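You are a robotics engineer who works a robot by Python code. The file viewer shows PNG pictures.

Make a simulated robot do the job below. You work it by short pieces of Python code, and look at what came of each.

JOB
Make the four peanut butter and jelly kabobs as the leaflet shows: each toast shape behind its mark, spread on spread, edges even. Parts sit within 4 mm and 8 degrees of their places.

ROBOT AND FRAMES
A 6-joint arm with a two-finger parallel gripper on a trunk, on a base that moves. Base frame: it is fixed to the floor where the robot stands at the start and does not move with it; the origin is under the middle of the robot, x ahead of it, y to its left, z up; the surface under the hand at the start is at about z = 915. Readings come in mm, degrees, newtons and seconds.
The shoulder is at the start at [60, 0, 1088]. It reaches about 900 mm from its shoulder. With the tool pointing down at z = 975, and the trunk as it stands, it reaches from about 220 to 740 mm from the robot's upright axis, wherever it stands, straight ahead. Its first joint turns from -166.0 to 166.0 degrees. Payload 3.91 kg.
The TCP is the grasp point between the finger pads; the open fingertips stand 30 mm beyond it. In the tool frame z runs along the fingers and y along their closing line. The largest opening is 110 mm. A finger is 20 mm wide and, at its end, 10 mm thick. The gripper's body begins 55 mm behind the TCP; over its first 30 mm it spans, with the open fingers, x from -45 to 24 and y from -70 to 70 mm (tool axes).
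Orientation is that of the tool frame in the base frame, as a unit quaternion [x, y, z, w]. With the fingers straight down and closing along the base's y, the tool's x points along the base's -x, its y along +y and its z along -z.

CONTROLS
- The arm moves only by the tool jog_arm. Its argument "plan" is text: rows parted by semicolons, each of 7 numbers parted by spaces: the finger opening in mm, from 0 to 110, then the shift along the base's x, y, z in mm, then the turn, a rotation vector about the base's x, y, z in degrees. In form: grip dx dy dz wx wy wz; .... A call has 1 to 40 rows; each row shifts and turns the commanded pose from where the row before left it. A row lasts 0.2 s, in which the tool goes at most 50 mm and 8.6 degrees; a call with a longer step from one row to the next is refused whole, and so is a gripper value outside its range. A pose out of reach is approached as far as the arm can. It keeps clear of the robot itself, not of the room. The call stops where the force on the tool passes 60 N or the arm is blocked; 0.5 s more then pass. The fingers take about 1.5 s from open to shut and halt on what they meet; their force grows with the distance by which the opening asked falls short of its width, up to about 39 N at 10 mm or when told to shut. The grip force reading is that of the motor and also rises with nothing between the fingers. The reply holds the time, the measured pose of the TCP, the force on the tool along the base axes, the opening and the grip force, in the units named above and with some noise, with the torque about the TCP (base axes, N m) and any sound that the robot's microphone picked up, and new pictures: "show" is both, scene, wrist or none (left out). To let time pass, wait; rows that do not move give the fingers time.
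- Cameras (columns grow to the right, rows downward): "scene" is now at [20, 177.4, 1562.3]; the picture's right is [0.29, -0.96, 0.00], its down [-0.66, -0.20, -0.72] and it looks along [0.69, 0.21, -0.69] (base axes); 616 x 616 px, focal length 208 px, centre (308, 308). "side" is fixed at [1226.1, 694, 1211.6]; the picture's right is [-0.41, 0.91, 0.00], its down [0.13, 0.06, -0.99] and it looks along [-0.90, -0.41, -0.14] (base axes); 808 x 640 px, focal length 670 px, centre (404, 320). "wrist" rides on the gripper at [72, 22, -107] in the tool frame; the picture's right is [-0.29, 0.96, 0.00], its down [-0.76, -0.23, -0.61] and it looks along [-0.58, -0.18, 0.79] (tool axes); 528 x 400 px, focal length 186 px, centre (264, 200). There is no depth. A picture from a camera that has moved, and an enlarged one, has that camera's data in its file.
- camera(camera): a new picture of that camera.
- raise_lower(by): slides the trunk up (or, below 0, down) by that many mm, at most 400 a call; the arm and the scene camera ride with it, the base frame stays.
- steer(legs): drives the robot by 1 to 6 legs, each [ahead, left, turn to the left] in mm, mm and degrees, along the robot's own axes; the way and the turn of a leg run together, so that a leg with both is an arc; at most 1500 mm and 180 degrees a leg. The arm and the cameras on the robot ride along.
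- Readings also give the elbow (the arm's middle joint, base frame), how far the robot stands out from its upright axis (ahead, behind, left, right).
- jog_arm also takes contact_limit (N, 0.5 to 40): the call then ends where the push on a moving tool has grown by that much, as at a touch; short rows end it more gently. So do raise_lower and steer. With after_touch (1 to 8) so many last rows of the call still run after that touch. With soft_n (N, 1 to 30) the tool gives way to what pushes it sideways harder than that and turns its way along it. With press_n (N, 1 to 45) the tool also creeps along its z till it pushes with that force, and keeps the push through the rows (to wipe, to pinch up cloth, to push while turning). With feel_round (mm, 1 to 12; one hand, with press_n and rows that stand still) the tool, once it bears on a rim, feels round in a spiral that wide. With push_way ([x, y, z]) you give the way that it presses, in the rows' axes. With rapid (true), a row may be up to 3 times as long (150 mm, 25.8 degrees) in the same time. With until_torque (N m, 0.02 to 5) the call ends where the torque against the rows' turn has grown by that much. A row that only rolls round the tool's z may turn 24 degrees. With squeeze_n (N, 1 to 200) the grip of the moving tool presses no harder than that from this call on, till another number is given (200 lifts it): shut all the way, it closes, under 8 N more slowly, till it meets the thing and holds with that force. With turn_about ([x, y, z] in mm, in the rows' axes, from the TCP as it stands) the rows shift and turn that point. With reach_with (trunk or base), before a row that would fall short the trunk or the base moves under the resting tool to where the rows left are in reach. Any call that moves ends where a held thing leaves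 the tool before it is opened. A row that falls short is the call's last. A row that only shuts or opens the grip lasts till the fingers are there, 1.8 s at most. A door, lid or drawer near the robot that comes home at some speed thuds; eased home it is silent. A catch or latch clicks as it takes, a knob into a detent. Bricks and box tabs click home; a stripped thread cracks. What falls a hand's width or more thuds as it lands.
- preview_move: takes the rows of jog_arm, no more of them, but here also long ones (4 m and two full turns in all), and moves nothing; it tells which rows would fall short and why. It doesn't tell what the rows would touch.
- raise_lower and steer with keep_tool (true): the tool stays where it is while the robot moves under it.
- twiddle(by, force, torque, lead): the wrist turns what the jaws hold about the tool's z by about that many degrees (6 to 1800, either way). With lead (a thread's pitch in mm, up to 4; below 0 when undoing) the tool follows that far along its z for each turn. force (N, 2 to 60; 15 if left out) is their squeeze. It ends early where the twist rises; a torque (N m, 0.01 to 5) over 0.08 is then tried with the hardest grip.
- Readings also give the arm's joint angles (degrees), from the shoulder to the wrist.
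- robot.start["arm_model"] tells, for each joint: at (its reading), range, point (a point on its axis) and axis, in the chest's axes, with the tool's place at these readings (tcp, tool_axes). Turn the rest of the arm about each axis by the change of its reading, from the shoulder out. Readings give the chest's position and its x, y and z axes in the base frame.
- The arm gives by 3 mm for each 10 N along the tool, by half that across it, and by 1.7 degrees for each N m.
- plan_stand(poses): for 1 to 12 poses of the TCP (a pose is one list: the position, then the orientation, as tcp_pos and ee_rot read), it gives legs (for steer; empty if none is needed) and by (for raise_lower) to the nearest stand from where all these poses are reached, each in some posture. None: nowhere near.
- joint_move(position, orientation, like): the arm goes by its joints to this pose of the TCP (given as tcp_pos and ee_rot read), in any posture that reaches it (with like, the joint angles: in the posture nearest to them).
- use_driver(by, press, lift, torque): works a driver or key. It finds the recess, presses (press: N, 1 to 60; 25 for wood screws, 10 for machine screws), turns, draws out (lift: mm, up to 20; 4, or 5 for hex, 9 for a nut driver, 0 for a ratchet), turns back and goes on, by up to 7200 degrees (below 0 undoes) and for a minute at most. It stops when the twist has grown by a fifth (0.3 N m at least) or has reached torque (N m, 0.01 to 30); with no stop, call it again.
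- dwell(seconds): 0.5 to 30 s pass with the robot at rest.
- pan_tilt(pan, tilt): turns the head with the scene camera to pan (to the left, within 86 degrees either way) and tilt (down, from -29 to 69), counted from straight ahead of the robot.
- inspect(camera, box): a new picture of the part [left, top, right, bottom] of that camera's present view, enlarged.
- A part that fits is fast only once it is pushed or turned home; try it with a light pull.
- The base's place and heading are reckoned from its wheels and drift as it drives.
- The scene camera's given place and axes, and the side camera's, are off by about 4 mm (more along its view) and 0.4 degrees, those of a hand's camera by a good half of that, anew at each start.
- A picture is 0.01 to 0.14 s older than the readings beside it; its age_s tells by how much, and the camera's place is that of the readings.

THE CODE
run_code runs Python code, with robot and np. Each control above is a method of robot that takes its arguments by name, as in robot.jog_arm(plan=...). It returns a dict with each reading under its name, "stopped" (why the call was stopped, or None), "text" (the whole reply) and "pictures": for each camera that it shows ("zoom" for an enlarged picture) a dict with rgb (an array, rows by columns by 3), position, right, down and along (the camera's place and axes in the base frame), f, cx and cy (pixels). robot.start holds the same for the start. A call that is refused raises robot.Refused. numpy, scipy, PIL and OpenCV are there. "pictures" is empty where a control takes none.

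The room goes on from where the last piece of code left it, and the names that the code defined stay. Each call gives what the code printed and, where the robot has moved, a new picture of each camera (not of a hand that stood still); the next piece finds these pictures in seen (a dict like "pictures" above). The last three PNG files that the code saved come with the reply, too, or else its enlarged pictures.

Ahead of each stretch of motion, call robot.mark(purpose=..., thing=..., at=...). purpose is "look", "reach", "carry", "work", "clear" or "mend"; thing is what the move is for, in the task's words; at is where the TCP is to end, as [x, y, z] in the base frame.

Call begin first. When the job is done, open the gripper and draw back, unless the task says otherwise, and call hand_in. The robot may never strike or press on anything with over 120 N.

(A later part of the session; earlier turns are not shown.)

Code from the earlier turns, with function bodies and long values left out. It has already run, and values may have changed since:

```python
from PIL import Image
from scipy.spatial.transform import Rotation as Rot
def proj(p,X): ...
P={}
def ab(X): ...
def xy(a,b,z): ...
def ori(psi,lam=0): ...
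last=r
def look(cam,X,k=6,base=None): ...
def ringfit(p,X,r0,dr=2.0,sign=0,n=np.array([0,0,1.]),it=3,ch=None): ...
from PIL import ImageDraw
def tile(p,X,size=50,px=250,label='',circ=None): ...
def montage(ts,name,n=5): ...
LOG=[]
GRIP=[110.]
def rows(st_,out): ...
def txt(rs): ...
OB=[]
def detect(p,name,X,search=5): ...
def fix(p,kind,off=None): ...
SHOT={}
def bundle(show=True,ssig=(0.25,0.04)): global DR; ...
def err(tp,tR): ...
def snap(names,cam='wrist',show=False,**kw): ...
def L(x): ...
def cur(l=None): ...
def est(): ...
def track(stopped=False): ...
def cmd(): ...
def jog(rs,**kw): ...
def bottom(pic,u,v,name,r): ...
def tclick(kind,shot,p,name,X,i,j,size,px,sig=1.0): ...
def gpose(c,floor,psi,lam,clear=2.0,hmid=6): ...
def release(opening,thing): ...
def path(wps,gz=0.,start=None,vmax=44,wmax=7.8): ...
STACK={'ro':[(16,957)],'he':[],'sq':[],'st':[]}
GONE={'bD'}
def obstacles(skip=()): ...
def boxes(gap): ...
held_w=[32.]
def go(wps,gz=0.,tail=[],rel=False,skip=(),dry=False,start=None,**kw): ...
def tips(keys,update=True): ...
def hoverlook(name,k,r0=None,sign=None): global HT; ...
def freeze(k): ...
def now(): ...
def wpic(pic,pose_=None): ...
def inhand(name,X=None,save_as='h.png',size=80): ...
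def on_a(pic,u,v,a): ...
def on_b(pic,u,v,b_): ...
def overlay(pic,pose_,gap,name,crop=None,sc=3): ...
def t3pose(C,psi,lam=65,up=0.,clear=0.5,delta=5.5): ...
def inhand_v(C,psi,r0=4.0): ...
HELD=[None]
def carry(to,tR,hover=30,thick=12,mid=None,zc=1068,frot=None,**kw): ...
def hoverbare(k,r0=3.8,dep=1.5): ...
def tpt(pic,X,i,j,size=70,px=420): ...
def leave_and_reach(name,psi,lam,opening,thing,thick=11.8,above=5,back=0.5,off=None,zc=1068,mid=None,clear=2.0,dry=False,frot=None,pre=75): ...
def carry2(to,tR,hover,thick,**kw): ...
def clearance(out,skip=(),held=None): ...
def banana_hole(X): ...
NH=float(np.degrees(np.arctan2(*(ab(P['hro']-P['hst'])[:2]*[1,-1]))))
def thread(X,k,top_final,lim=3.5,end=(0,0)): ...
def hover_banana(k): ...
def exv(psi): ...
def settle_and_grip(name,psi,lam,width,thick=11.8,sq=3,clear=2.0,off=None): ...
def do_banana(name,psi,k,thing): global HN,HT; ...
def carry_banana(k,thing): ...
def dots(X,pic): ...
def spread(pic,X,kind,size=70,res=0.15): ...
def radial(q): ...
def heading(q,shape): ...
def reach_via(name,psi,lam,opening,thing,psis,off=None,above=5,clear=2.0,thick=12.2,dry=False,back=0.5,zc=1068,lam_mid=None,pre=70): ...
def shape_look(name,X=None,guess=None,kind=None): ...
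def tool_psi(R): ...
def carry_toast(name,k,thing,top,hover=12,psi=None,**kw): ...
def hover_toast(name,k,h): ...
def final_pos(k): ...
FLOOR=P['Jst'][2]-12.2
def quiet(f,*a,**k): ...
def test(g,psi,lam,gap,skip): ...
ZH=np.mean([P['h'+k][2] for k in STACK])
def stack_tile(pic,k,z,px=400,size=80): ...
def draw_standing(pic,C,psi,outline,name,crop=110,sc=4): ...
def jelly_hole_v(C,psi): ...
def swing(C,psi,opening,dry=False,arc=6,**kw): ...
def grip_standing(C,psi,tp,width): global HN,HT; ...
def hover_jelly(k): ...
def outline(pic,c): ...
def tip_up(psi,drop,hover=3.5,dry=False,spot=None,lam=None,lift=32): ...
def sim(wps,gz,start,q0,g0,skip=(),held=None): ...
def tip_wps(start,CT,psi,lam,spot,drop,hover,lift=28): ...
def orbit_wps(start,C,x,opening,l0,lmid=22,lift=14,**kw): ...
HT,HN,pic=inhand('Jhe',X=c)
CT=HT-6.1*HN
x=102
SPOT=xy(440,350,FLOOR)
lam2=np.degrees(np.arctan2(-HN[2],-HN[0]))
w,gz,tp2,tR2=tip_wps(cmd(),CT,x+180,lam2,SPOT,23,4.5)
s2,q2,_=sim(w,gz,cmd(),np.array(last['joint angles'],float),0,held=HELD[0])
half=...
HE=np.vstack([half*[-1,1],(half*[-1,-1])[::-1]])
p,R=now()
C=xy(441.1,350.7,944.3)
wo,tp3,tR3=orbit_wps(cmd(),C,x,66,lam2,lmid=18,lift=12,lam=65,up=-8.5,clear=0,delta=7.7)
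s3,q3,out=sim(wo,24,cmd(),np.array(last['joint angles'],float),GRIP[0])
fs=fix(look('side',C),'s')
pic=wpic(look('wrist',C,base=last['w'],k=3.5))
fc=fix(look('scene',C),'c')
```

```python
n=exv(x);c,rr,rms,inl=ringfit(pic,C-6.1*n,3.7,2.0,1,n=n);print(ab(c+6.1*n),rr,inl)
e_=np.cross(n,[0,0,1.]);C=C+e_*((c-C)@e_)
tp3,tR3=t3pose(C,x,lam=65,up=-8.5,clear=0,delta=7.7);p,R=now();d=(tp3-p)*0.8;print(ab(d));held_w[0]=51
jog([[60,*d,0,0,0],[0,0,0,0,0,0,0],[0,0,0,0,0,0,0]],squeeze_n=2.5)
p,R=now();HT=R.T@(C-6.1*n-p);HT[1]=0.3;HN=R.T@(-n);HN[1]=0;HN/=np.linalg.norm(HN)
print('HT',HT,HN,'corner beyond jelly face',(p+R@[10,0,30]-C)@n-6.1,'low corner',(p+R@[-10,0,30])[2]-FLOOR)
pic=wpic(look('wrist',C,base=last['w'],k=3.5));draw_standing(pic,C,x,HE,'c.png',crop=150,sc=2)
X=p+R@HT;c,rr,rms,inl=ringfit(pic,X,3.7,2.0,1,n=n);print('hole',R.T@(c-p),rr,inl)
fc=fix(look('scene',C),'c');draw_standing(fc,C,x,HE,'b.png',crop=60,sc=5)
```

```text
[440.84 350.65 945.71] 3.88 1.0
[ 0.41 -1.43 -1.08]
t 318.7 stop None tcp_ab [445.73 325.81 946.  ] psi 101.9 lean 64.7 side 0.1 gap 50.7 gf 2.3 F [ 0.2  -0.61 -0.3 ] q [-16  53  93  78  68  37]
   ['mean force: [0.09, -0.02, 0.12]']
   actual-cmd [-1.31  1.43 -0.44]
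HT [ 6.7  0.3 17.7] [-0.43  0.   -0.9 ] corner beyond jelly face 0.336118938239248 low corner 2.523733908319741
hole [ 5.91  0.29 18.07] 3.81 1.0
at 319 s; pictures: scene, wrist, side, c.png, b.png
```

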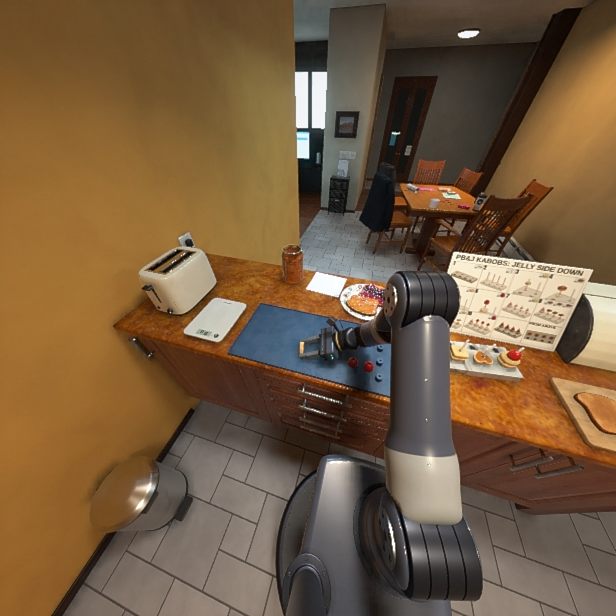

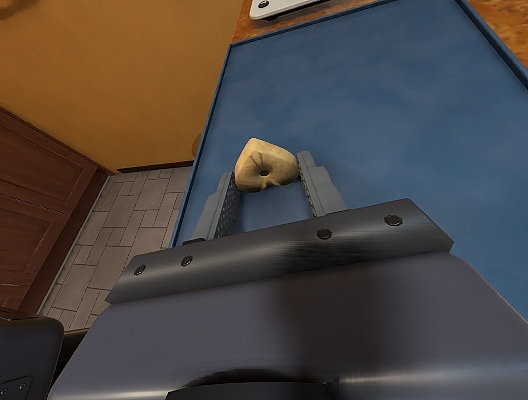

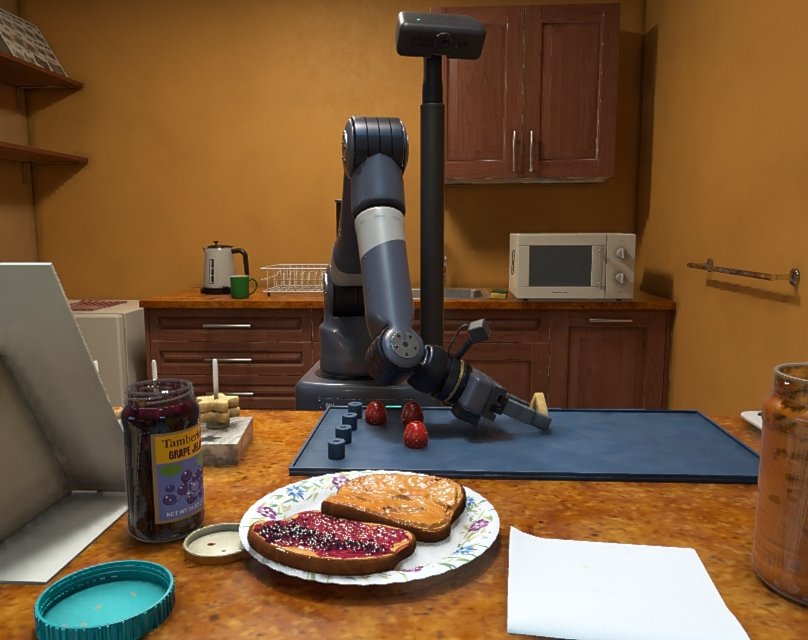

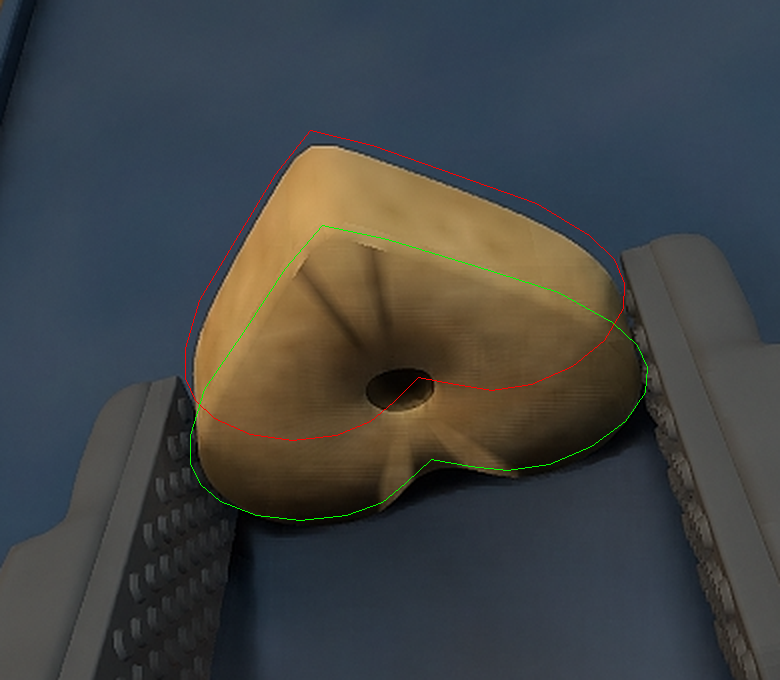

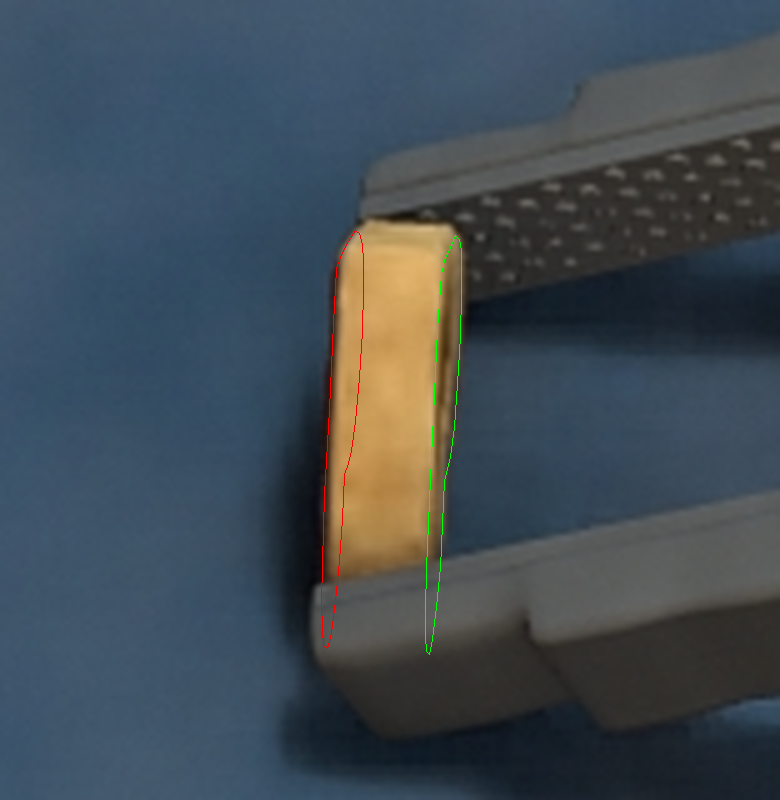

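```python
HT=np.array([6.1,0.3,17.3]);HELD[0]=(HT-6*HN,HN,29,6)
tR=ori(NH,-24.5);pc_,Rc_=cmd()
tp=P['the']+[0,0,12+12]-tR@HT;G=tp+24*tR[:,2];g0=pc_+24*Rc_[:,2];up=g0+[0,0,62]
Rm=Rot.from_rotvec(0.68*Rot.from_matrix(tR@Rc_.T).as_rotvec()).as_matrix()@Rc_;f_=(-20-ab(up)[1])/(ab(G)[1]-ab(up)[1])
Ru=Rot.from_rotvec(0.04*Rot.from_matrix(tR@Rc_.T).as_rotvec()).as_matrix()@Rc_
w=[dict(g=up,R=Ru,v=24,b=25),dict(g=np.r_[(up+(G-up)*f_)[:2],1070],R=Rm,b=40),dict(g=np.r_[G[:2],1067],R=tR,b=7,v=38,**{'in':1}),dict(g=G,v=16)]
print(G[2]);s4,q4,out=sim(w,24,cmd(),np.array(last['joint angles'],float),0,held=HELD[0])
print(robot.preview_move(plan=txt(np.round(rows(cmd(),out),3)))['text'])
```

```text
1057.7867663376596
rows 22 qmin [-15.  29.  28. -13.  65.  39.] qmax [ 24.  61.  96.  77. 112. 146.] step [ 3.  6. 10.  6.  5.  9.] end [ 24.  61.  29. -13. 111. 146.]
   clear: floor 12.1 [('held/stick he', 12.0), ('stick st', 18.4), ('stick he', 20.9), ('stick sq', 21.3), ('held/stick sq', 21.7)]
every row is in reach
at 319 s; pictures: scene, wrist, side
```

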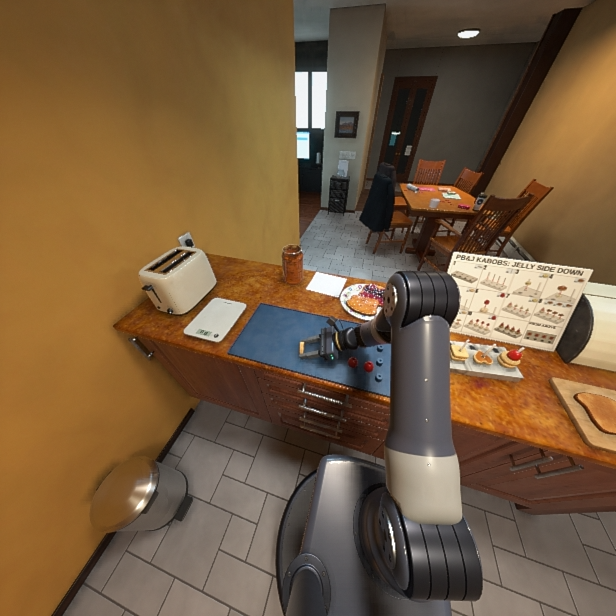

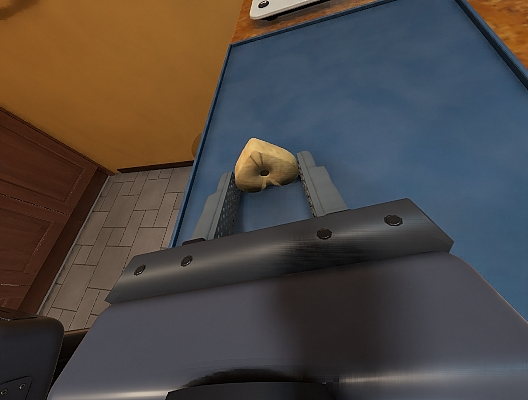

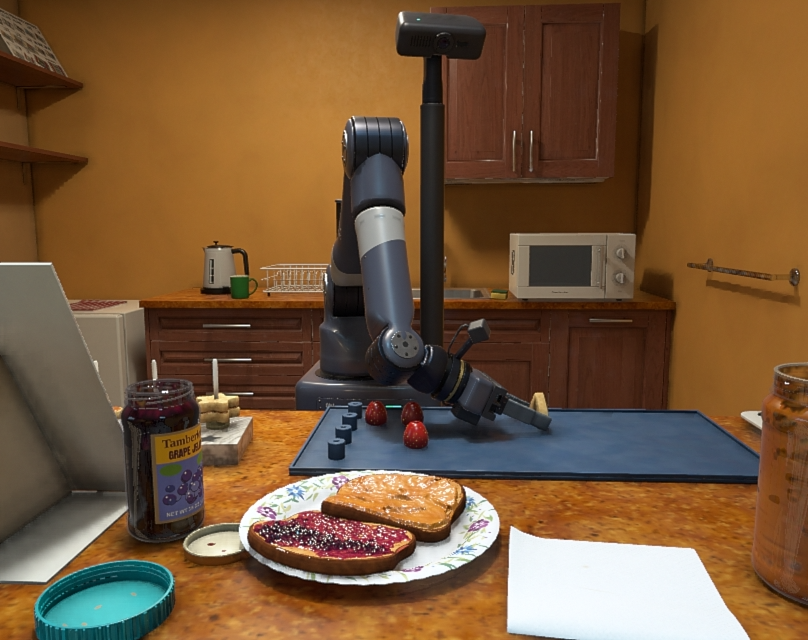

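```python
robot.mark(purpose='carry',thing='jelly heart',at=L(P['hhe']+[0,0,37.4]-tR@HT))
r=go(w,gz=24);err(tp,tR)
p,R=now();X=p+R@HT
pic=wpic(look('wrist',X-[0,0,6],base=last['w'],k=3.5));c,rr,rms,inl=ringfit(pic,X,3.7,2.5,1);print('hole',R.T@(c-p),HT,rr,inl,'tip-hole',ab(P['the']-c))
fc=fix(look('scene',X-[0,0,10]),'c');fs=fix(look('side',X-[0,0,10]),'s')
im=Image.fromarray(tile(pic,c,70,480,'hole',3.7));d=ImageDraw.Draw(im)
for i in range(2):
    a_=np.radians(NH+180*i);d.line([(240,240),(240-230*np.sin(a_),240-230*np.cos(a_))],fill=(0,255,0))
montage([np.array(im),tile(fc,c,70,480,'scene hole',3.7),tile(fc,P['the'],70,480,'scene tip',1.75)],'m.png',3)
im=Image.fromarray(fs['rgb'].astype(np.uint8));d=ImageDraw.Draw(im)
for Y,col in((c,(255,0,0)),(c-[0,0,12],(255,0,0)),(P['the'],(0,255,0))):
    u,v=proj(fs,Y);d.line([(u-8,v),(u+8,v)],fill=col);d.line([(u,v-8),(u,v+8)],fill=col)
im.save('a.png')
```

```text
clear: floor 12.1 [('held/stick he', 12.0), ('stick st', 18.4), ('stick he', 20.9), ('stick sq', 21.3), ('held/stick sq', 21.7)]
t 324.0 stop None tcp_ab [ 556.94 -243.21 1079.8 ] psi 6.8 lean -24.6 side -0.0 gap 47.3 gf 3.0 F [-0.03  0.76 -0.2 ] q [ 24  60  29 -14 111 146]
   actual-cmd [-0.52 -0.1   0.08]
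  err ab [0.1  0.27 0.25] rot [-0.12  0.07  0.01] tcp est [ 558.46 -242.69 1079.88]
hole [ 6.24  0.41 17.24] [ 6.1  0.3 17.3] 3.64 1.0 tip-hole [  0.53   0.09 -24.21]
at 324 s; pictures: scene, wrist, side, m.png, a.png
```

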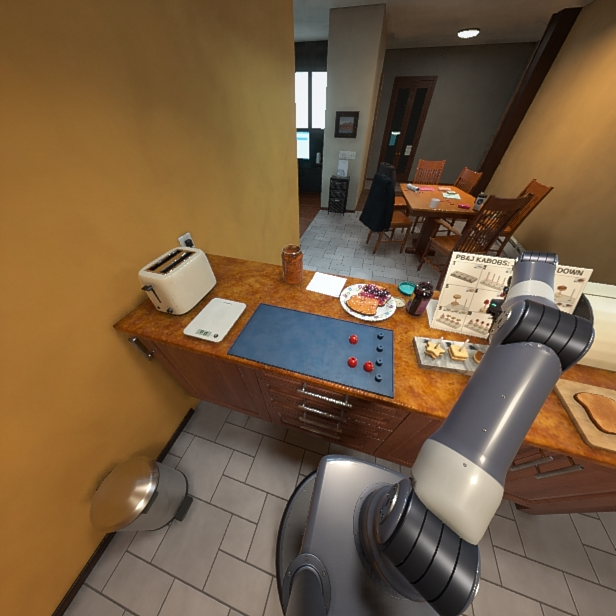

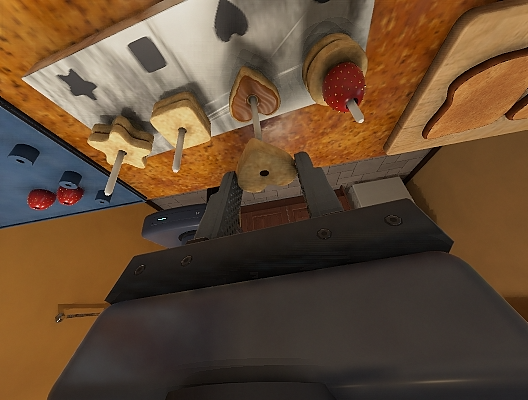

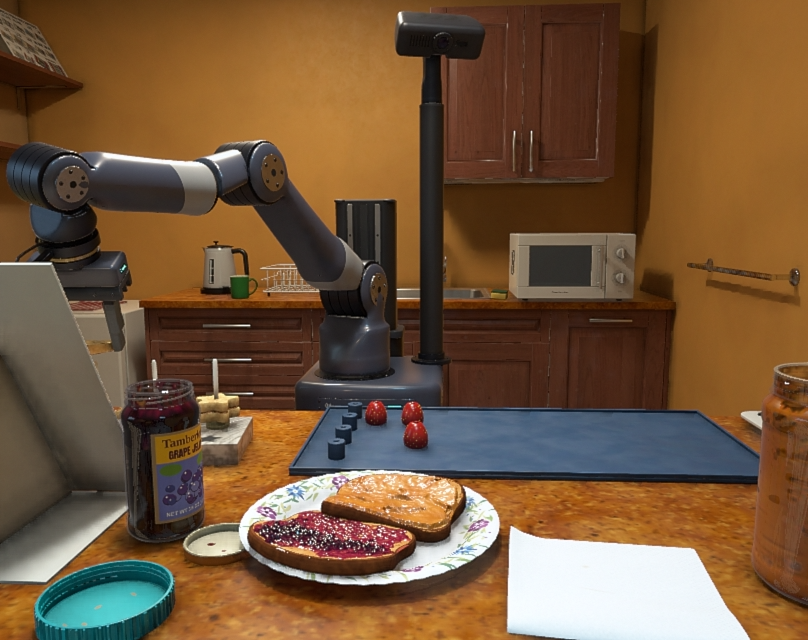

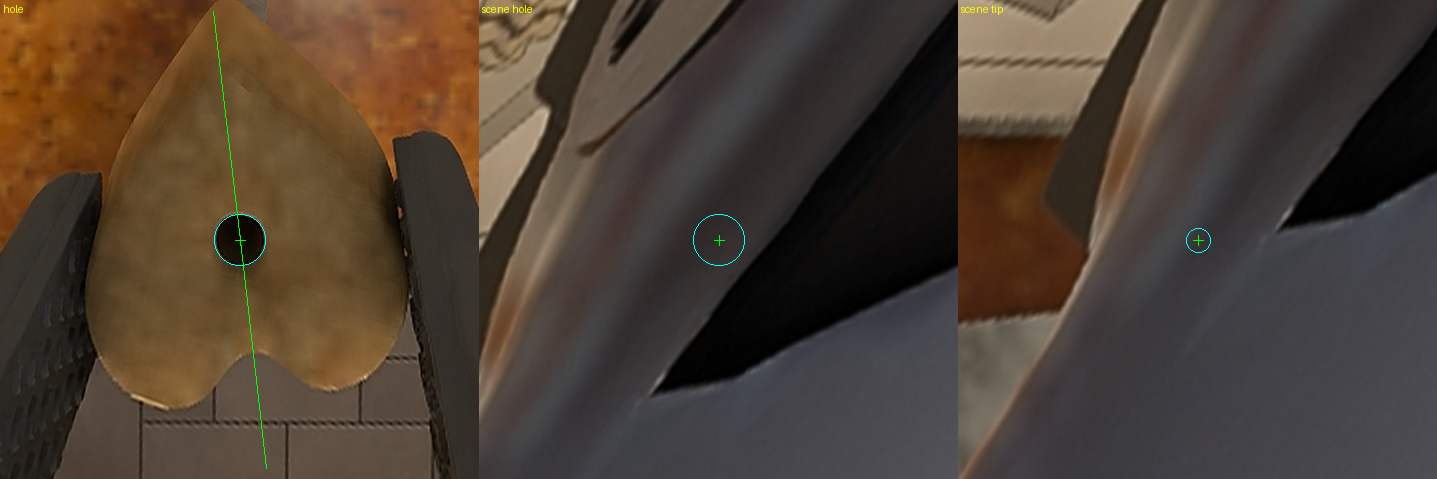

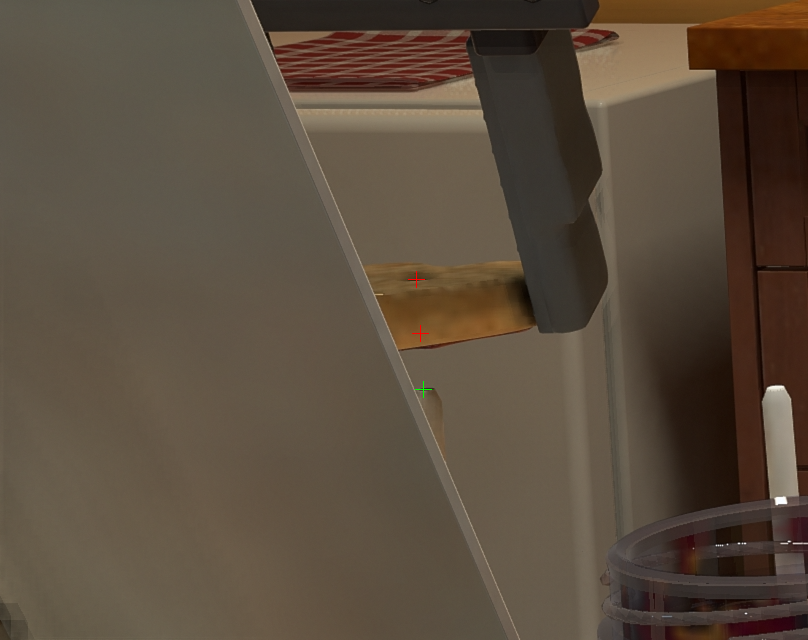

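```python
T_=[]
for k in ('st','sq','he','ro'):
    X_=P['t'+k]-[0,0,20];pc=wpic(look('wrist',X_,base=last['w'],k=6));im=Image.fromarray(pc['rgb'].astype(np.uint8));d=ImageDraw.Draw(im)
    d.line([tuple(proj(pc,P['h'+k]+(P['t'+k]-P['h'+k])*f_)) for f_ in (0.25,1)],fill=(0,255,0));T_.append(np.array(im))
Image.fromarray(np.vstack([np.hstack(T_[:2]),np.hstack(T_[2:])])).save('m.png')
```

```text
at 324 s; pictures: m.png
```

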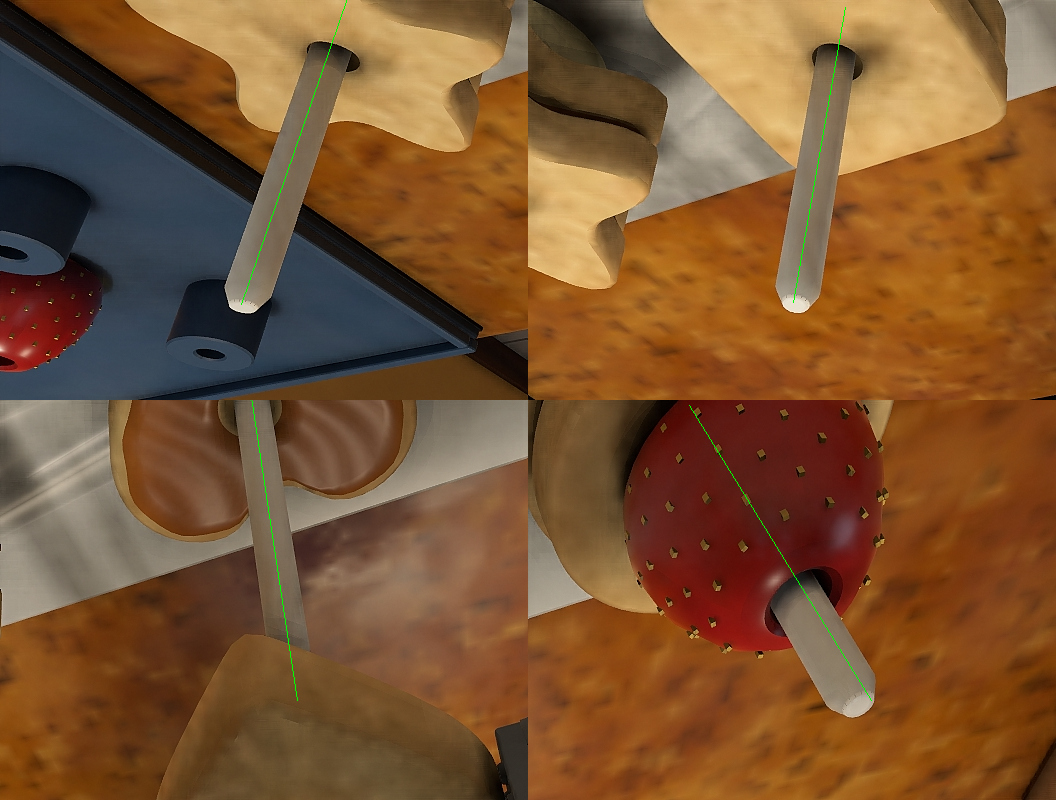

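```python
HT=R.T@(c-p)
left=thread(c+xy(0,-0.3,0),'he',ZH+38.3)
final_pos('he')
X=P['hhe']+[0,0,30];e1=exv(NH);e2=exv(90+NH)
pic=wpic(look('wrist',X,base=last['w'],k=4));im=Image.fromarray(pic['rgb'].astype(np.uint8)).resize((1056,800),Image.LANCZOS);d=ImageDraw.Draw(im)
for z,col in((12.3,(255,255,0)),(23.5,(255,0,0)),(37.4,(0,255,0))):
    Y=P['hhe']+[0,0,z]+HE[:,:1]*e1+HE[:,1:]*e2;d.line([tuple(x_) for x_ in proj(pic,Y)*2],fill=col)
im.save('c.png')
```

```text
t 328.0 stop None tcp_ab [ 557.84 -241.09 1001.9 ] psi 6.8 lean -24.6 side 0.1 gap 47.3 gf 2.5 F [-0.29  1.5   1.  ] q [ 24  64  37 -13 101 149]
   actual-cmd [-0.16  1.3  -0.86]
left to go -0.980951153110027
hole rel. to axis [ 0.34  2.23 37.64]
at 328 s; pictures: scene, wrist, side, c.png
```

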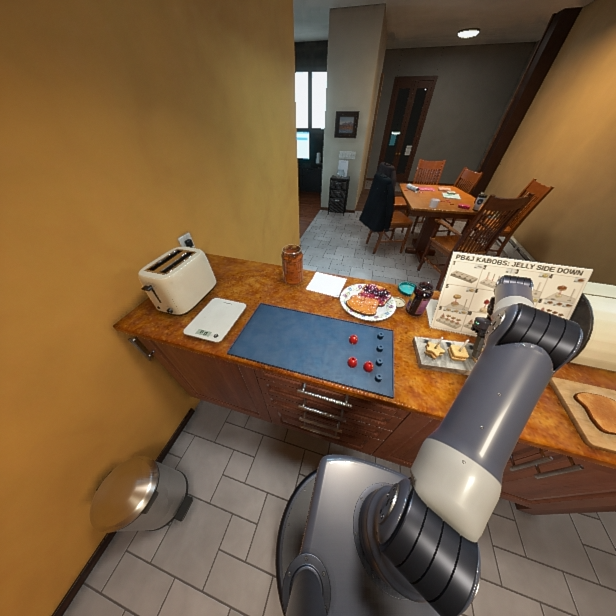

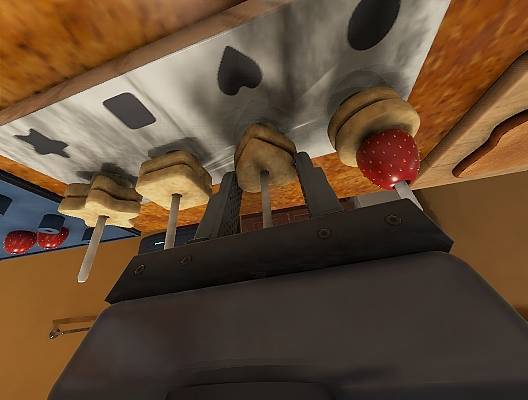

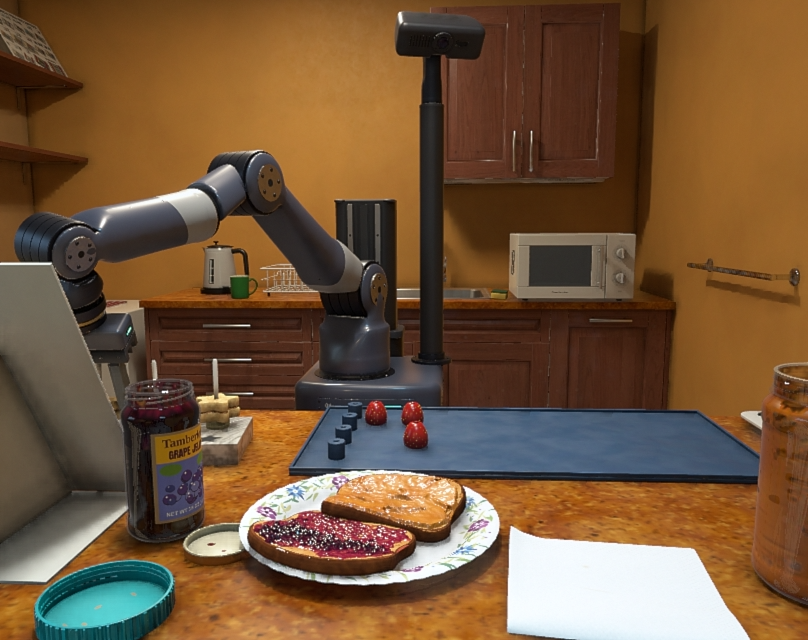

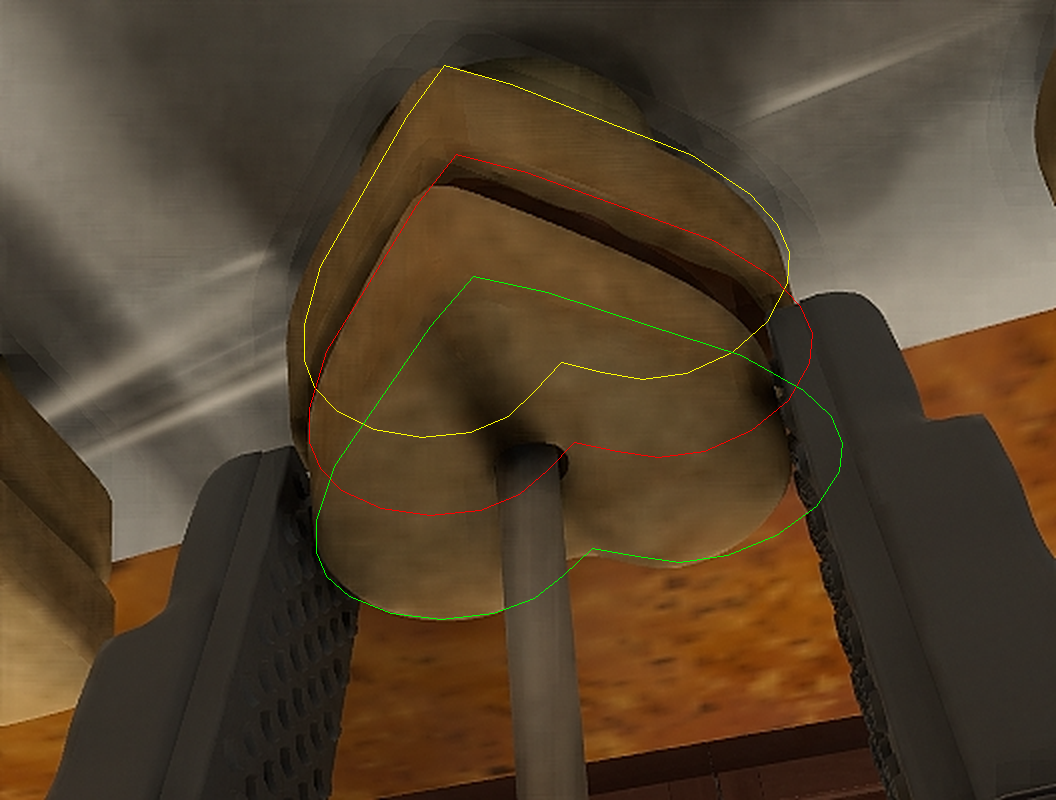

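```python
d=xy(-0.2,-1.8,0.2)
robot.mark(purpose='carry',thing='jelly heart',at=L(now()[0]+d))
jog([[0,*(d*0.6),0,0,0],[0,*(d*0.4),0,0,0]],contact_limit=3.5)
final_pos('he')
STACK['he'].append((27,ZH+37.4)); HELD[0]=None
release(65,'jelly heart')
pic=wpic(look('wrist',X,base=last['w'],k=4));im=Image.fromarray(pic['rgb'].astype(np.uint8)).resize((1056,800),Image.LANCZOS);d=ImageDraw.Draw(im)
for z,col in((12.3,(255,255,0)),(23.5,(255,0,0)),(37.4,(0,255,0))):
    Y=P['hhe']+[0,0,z]+HE[:,:1]*e1+HE[:,1:]*e2;d.line([tuple(x_) for x_ in proj(pic,Y)*2],fill=col)
im.save('c.png')
fc=fix(look('scene',P['sA'],k=4),'c');montage([tile(fix(look('scene',P[k]),'c'),P[k],60,300,k,4.2) for k in ('sA','sB','sC')],'m.png',3)
print({k:ab(P[k]) for k in ('sA','sB','sC','sD','k1','k2','k3','k4')})
```

```text
t 328.7 stop None tcp_ab [ 559.08 -244.33 1001.9 ] psi 6.8 lean -24.6 side -0.0 gap 47.3 gf 2.7 F [ 0.05  0.41 -0.5 ] q [ 24  64  36 -13 101 148]
   actual-cmd [ 0.81 -0.41 -0.89]
hole rel. to axis [ 0.8  -1.01 37.68]
t 329.6 stop None tcp_ab [ 559.01 -244.52 1002.1 ] psi 6.8 lean -24.7 side 0.0 gap 65.4 gf 0.1 F [0.26 0.12 0.5 ] q [ 24  64  36 -13 102 148]
   ['mean force: [-0.06, -0.1, 0.08]']
   actual-cmd [ 0.75 -0.59 -0.45]
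{'sA': array([436.39, 113.42, 954.16]), 'sB': array([438.89, 167.33, 953.82]), 'sC': array([537.86, 175.85, 953.7 ]), 'sD': array([ 411.67, -111.24,  948.98]), 'k1': array([ 406.6 ,   78.64, 1033.21]), 'k2': array([ 466.46,   78.55, 1033.21]), 'k3': array([ 527.01,   78.13, 1033.36]), 'k4': array([ 586.63,   77.67, 1033.29])}
at 330 s; pictures: scene, wrist, side, c.png, m.png
```

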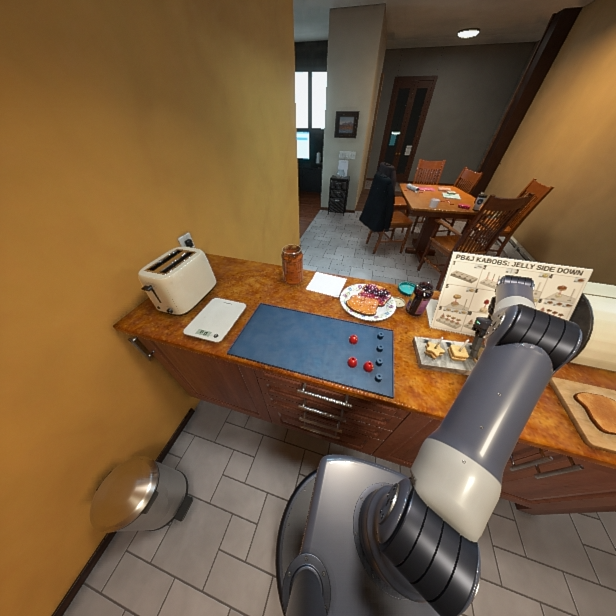

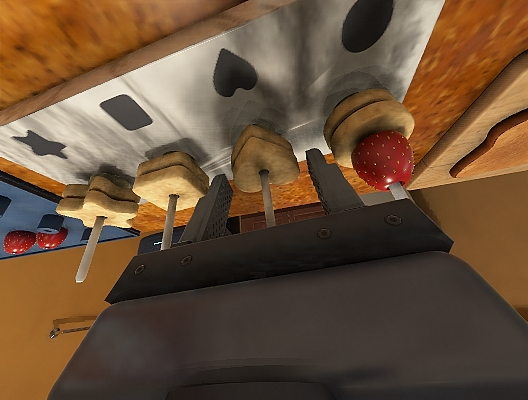

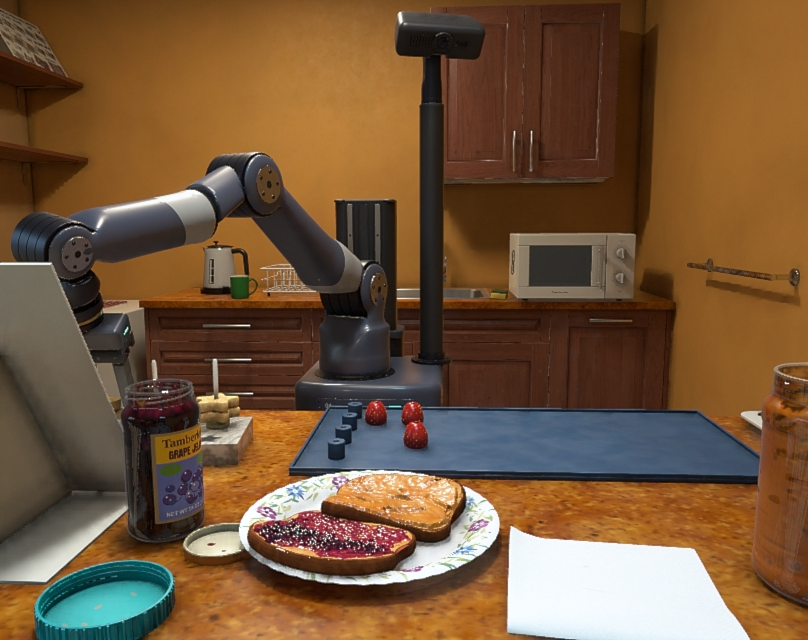

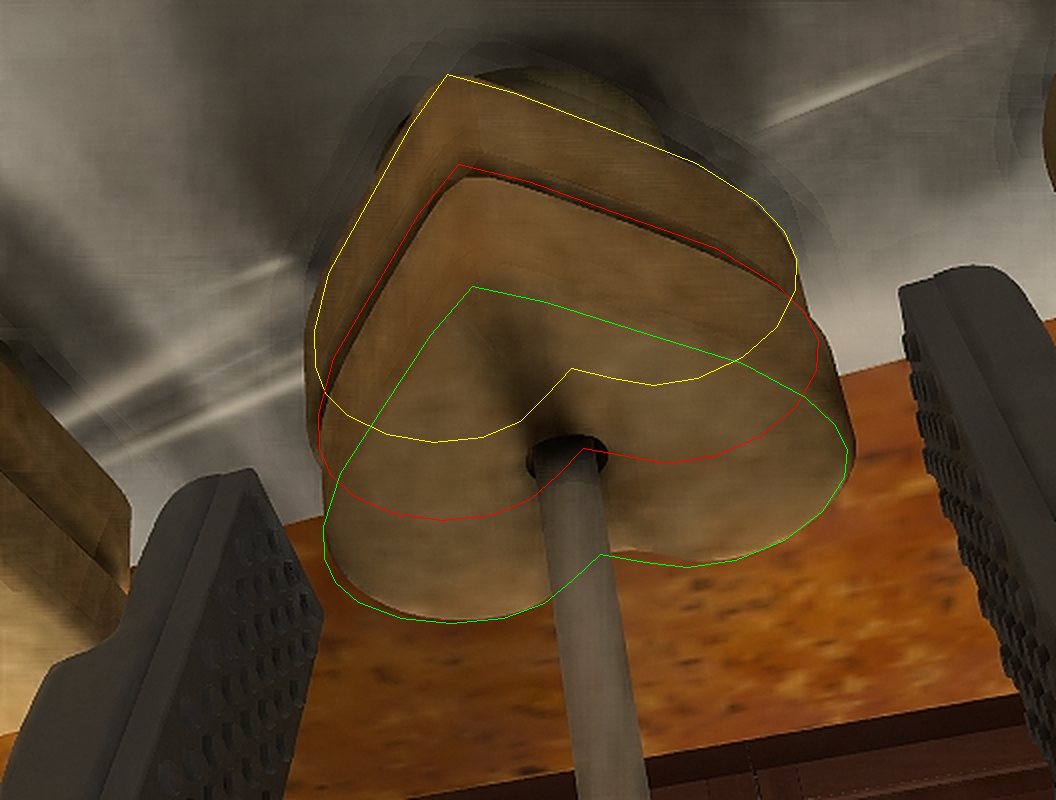

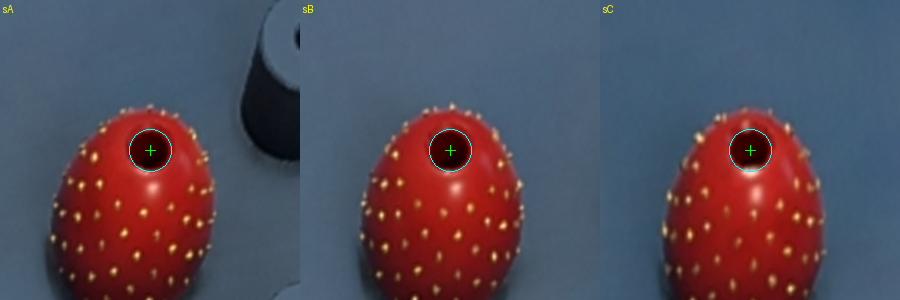

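```python
def leave2(name,psi,opening,thing,thick=32,above=8,clear=3,zc=1068,unlean=0.0,dry=False,pre=62):
    tp,tR=gpose(P[name],P[name][2]-thick,psi,0,clear);G=tp+24*tR[:,2]
    p,R=cmd();g0=p+24*R[:,2];up=np.r_[g0[:2],zc-6];sl=lambda f:Rot.from_rotvec(f*Rot.from_matrix(tR@R.T).as_rotvec()).as_matrix()@R
    l0=np.degrees(np.arcsin(R[2,0]));ps0=np.degrees(np.arctan2(*ab(R[:,0])[[1,0]]))
    w=[dict(g=up,R=ori(ps0,l0*(1-unlean)),v=36,b=12,grip=GRIP[0])]
    f=np.clip((-50-ab(up)[1])/(ab(G)[1]-ab(up)[1]),0,0.8)
    if f>0.12: w.append(dict(g=np.r_[(up+(G-up)*f)[:2],zc],R=sl(max(f,0.65 if unlean else 0)),b=60,grip=GRIP[0]+f*(opening-GRIP[0])))
    w+=[dict(g=np.r_[G[:2],G[2]+pre],R=tR,b=16,grip=opening,**{'in':1}),dict(g=G+[0,0,above],v=28)]
    if not dry: robot.mark(purpose='reach',thing=thing,at=L(tp))
    r=go(w,gz=24,dry=dry)
    if not dry: err(tp+[0,0,above],tR)
leave2('sA',88,46,'strawberry',unlean=0.25,dry=True)
```

```text
qmin [-13.  24.  36. -12.  47. 104.] qmax [ 25.  62. 103.  -0. 103. 148.] maxstep [5. 5. 8. 1. 5. 5.]
   clear: floor 11.7 [('part he 2', 5.5), ('sA', 8.0), ('part ro 2', 9.4), ('part sq 2', 11.2), ('sockets', 13.5)]
rows 18
at 330 s; pictures: none, as the robot has not moved
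```

```python
leave2('sA',88,46,'strawberry',unlean=0.25)
ts=snap(['sA','sB','sC']); bundle(show=False,ssig=(0.6,0.08));print(SHOT.get(len(LOG)),[o[3] for o in OB if o[1]==len(LOG) and o[0]=='w'])
HT,HN,pic=inhand('sA',size=60)
tips(['st','sq','he','ro'],update=False)
```

```text
clear: floor 11.7 [('part he 2', 5.5), ('sA', 8.0), ('part ro 2', 9.4), ('part sq 2', 11.2), ('sockets', 13.5)]
t 334.1 stop None tcp_ab [437.83 114.36 961.7 ] psi 88.0 lean 0.1 side 0.1 gap 45.7 gf 0.0 F [-0.56 -0.64  1.1 ] q [-13  30 102   0  47 104]
   actual-cmd [ 0.98  0.92 -0.96]
  err ab [ 1.16  1.11 -1.41] rot [ 0.05 -0.02  0.02] tcp est [437.56 114.53 961.74]
[-0.08  0.64 -0.78 -0.01  0.    0.01] ['sA', 'sB', 'sC']
in hand sA [-1.05 -0.72  9.1 ] r 3.93 1.0 world [436.72 113.5  953.67]
tip st [ 545.64  -85.95 1037.35] moved [6.7  4.35] bright 40
tip sq [ 548.24 -174.28 1037.21] moved [-3.5  -7.25] bright 21
tip he [ 550.09 -247.81 1037.35] moved [-6.7  -4.35] bright 28
tip ro [ 567.25 -318.65 1037.35] moved [2.2  3.85] bright 28
at 334 s; pictures: scene, wrist, side, h.png, t.png
```

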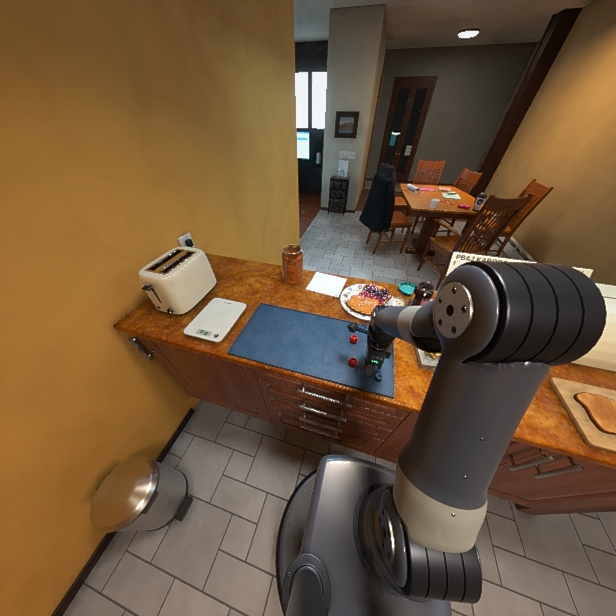

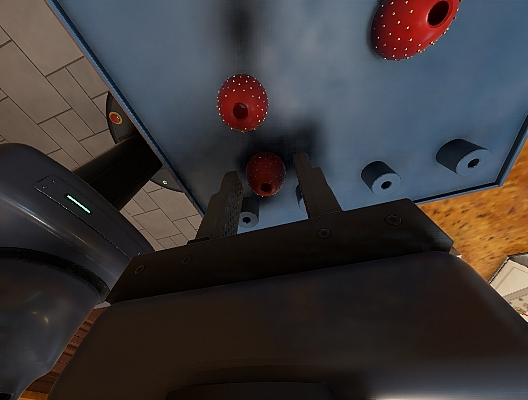

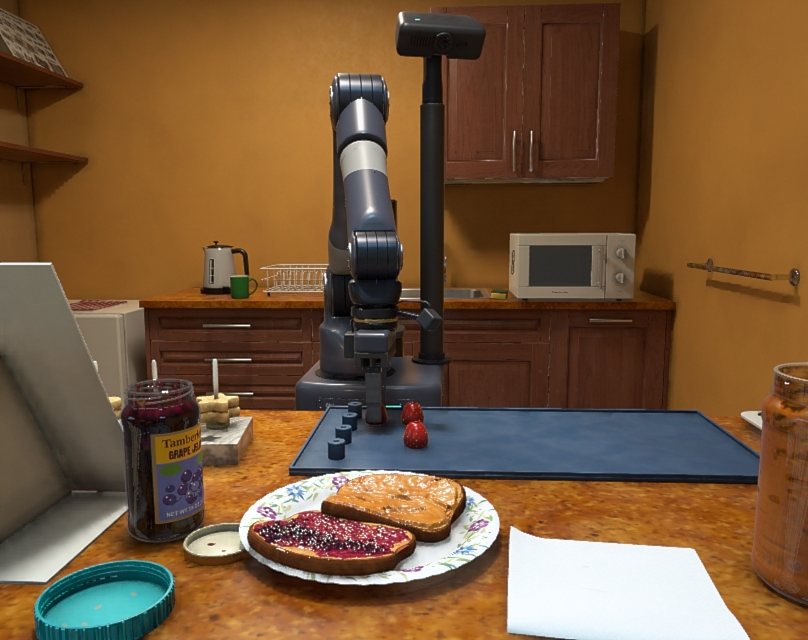

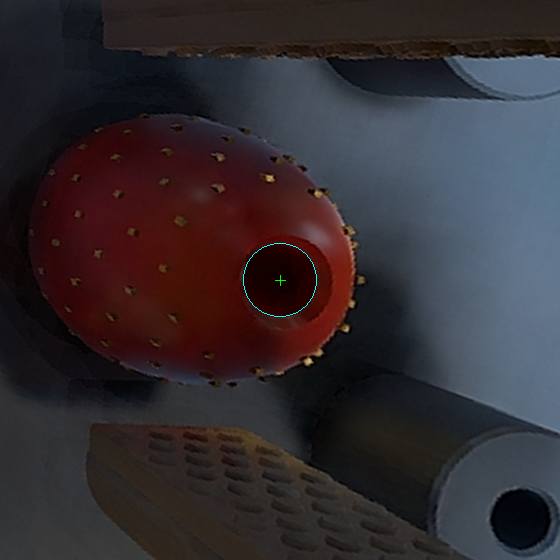

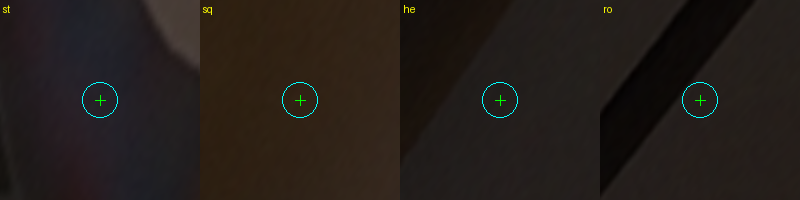

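```python
def grip_berry(name,psi):
    global HT,HN
    pic=wpic(look('wrist',P[name],base=last['w']));c,rr,rms,inl=detect(pic,name,P[name],3)
    if inl<0.6: c=P[name];print('using the stored place')
    tp,tR=gpose(c,FLOOR,psi,0,3);p,R=now();d=tp-p;print('correction',ab(d),rr,inl);held_w[0]=30
    w=np.degrees(Rot.from_matrix(tR@R.T).as_rotvec())
    jog([[41,*(d*0.6),*(w*0.6)],[37,*(d*0.4),*(w*0.4)],[0,0,0,0,0,0,0],[0,0,0,0,0,0,0]],squeeze_n=2.5)
    HT,HN,pic=inhand(name,size=60);GONE.add(name);freeze(name);HELD[0]=(HT-16*HN,HN,16,16)
grip_berry('sA',88)
```

```text
correction [-0.76 -1.04 -8.33] 3.94 0.92
t 335.7 stop None tcp_ab [436.15 110.73 952.3 ] psi 88.0 lean -0.1 side -0.1 gap 31.4 gf 4.4 F [ 0.38  0.71 -0.3 ] q [-12  31 103   0  46 104]
   ['mean force: [0.21, -0.28, 0.14]']
   actual-cmd [-0.41 -0.7  -1.51]
in hand sA [ 0.8   1.12 -1.18] r 4.1 0.6 world [436.85 112.33 953.67]
at 336 s; pictures: scene, wrist, side, h.png
```

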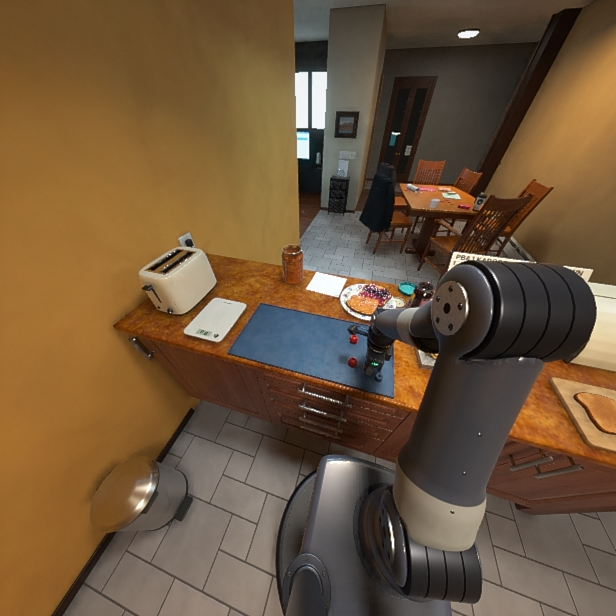

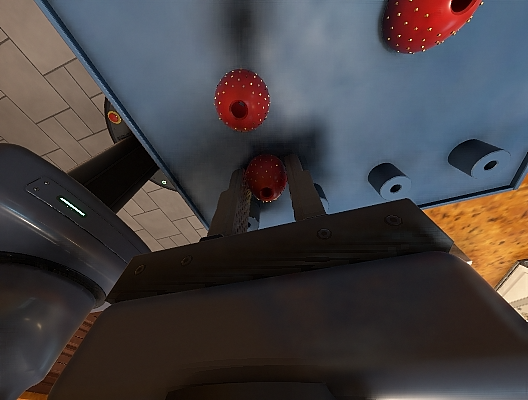

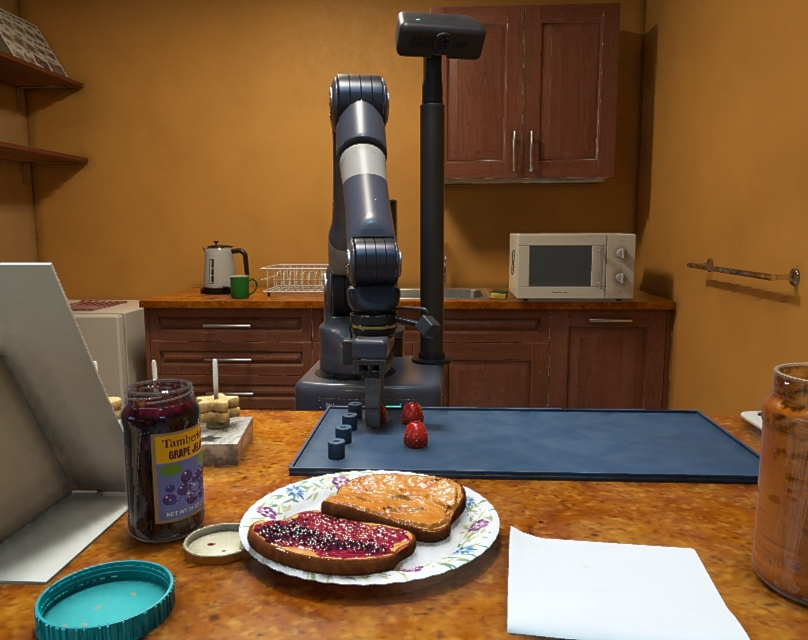

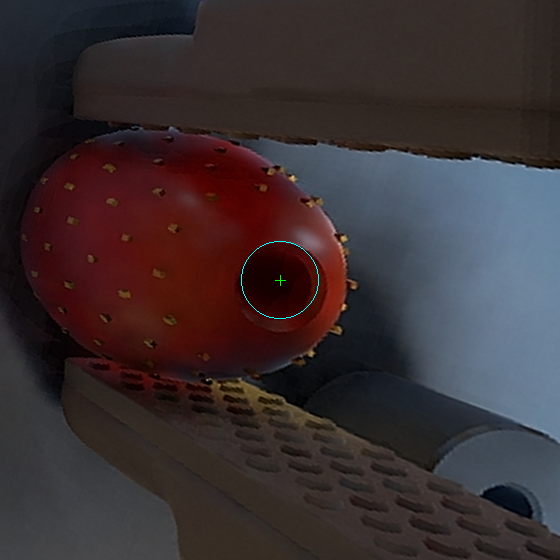

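```python
HT=np.array([0.9,0.3,-0.8]);HN=np.array([0,0,-1.]);HELD[0]=(HT-16*HN,HN,16,16)
def berry_to(k,psi,hover=14):
    tR=ori(psi,0);robot.mark(purpose='carry',thing='strawberry',at=L(P['h'+k]+[0,0,70]-tR@HT))
    p,R=cmd();g0=p+24*R[:,2];tp=P['t'+k]+[0,0,hover+32]-tR@HT;G=tp+24*tR[:,2];zc=G[2]+10
    up=np.r_[g0[:2],g0[2]+60];f=np.clip((-30-ab(up)[1])/(ab(G)[1]-ab(up)[1]),0.15,0.75)
    Rm=Rot.from_rotvec(f*Rot.from_matrix(tR@R.T).as_rotvec()).as_matrix()@R
    w=[dict(g=up,v=30,b=25),dict(g=np.r_[(up+(G-up)*f)[:2],zc],R=Rm,b=30),dict(g=np.r_[G[:2],zc],R=tR,b=7,**{'in':1}),dict(g=G,v=16)]
    go(w,gz=24);err(tp,tR)
def berry_look(k):
    p,R=now();X=p+R@HT
    pic=wpic(look('wrist',X,base=last['w'],k=6));c,rr,rms,inl=ringfit(pic,X,4.0,1.0,1,ch=[1,0,0]);print('hole',R.T@(c-p),HT,rr,inl,'tip-hole',ab(P['t'+k]-c))
    T_=[tile(pic,c,40,400,'hole',rr)]
    for cam,kk in (('wrist',4),('side',6),('scene',6)):
        X_=P['t'+k]+[0,0,5];pc=wpic(look('wrist',X_,base=last['w'],k=kk)) if cam=='wrist' else fix(look(cam,X_),cam[0] if cam=='side' else 'c')
        u,v=proj(pc,X_);h={'wrist':200,'side':200,'scene':100}[cam];box=(int(u)-h,int(v)-h,int(u)+h,int(v)+h);s=400/h
        im=Image.fromarray(pc['rgb'].astype(np.uint8)).crop(box).resize((800,800),Image.LANCZOS);d=ImageDraw.Draw(im)
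        d.line([tuple((proj(pc,P['h'+k]+(P['t'+k]-P['h'+k])*f_)-box[:2])*s) for f_ in (0.4,1)],fill=(0,255,0))
        d.line([tuple((proj(pc,c-[0,0,z])-box[:2])*s) for z in (0,32)],fill=(0,255,255));T_.append(np.array(im.resize((500,500),Image.LANCZOS)))
    T_[0]=np.array(Image.fromarray(T_[0]).resize((500,500)))
    Image.fromarray(np.vstack([np.hstack(T_[:2]),np.hstack(T_[2:])])).save('m.png');return c
berry_to('sq',92)
c=berry_look('sq')
```

```text
clear: floor 13.8 [('sockets', 13.2), ('held/stick sq', 14.0), ('stick sq', 18.4), ('held/sockets', 19.4), ('held/sB', 23.3)]
t 338.8 stop None tcp_ab [ 550.62 -171.92 1083.3 ] psi 91.7 lean 0.2 side -0.1 gap 31.4 gf 4.0 F [ 0.62 -1.19  0.4 ] q [22 39 63  0 78 66]
   actual-cmd [-0.63 -2.99  0.52]
  err ab [-0.38 -2.88 -0.17] rot [ 0.08  0.09 -0.32] tcp est [ 551.09 -170.82 1082.24]
hole [ 1.1  0.5 -0.8] [ 0.9  0.3 -0.8] 3.87 0.88 tip-hole [  0.42   3.23 -46.36]
at 339 s; pictures: scene, wrist, side, m.png
```

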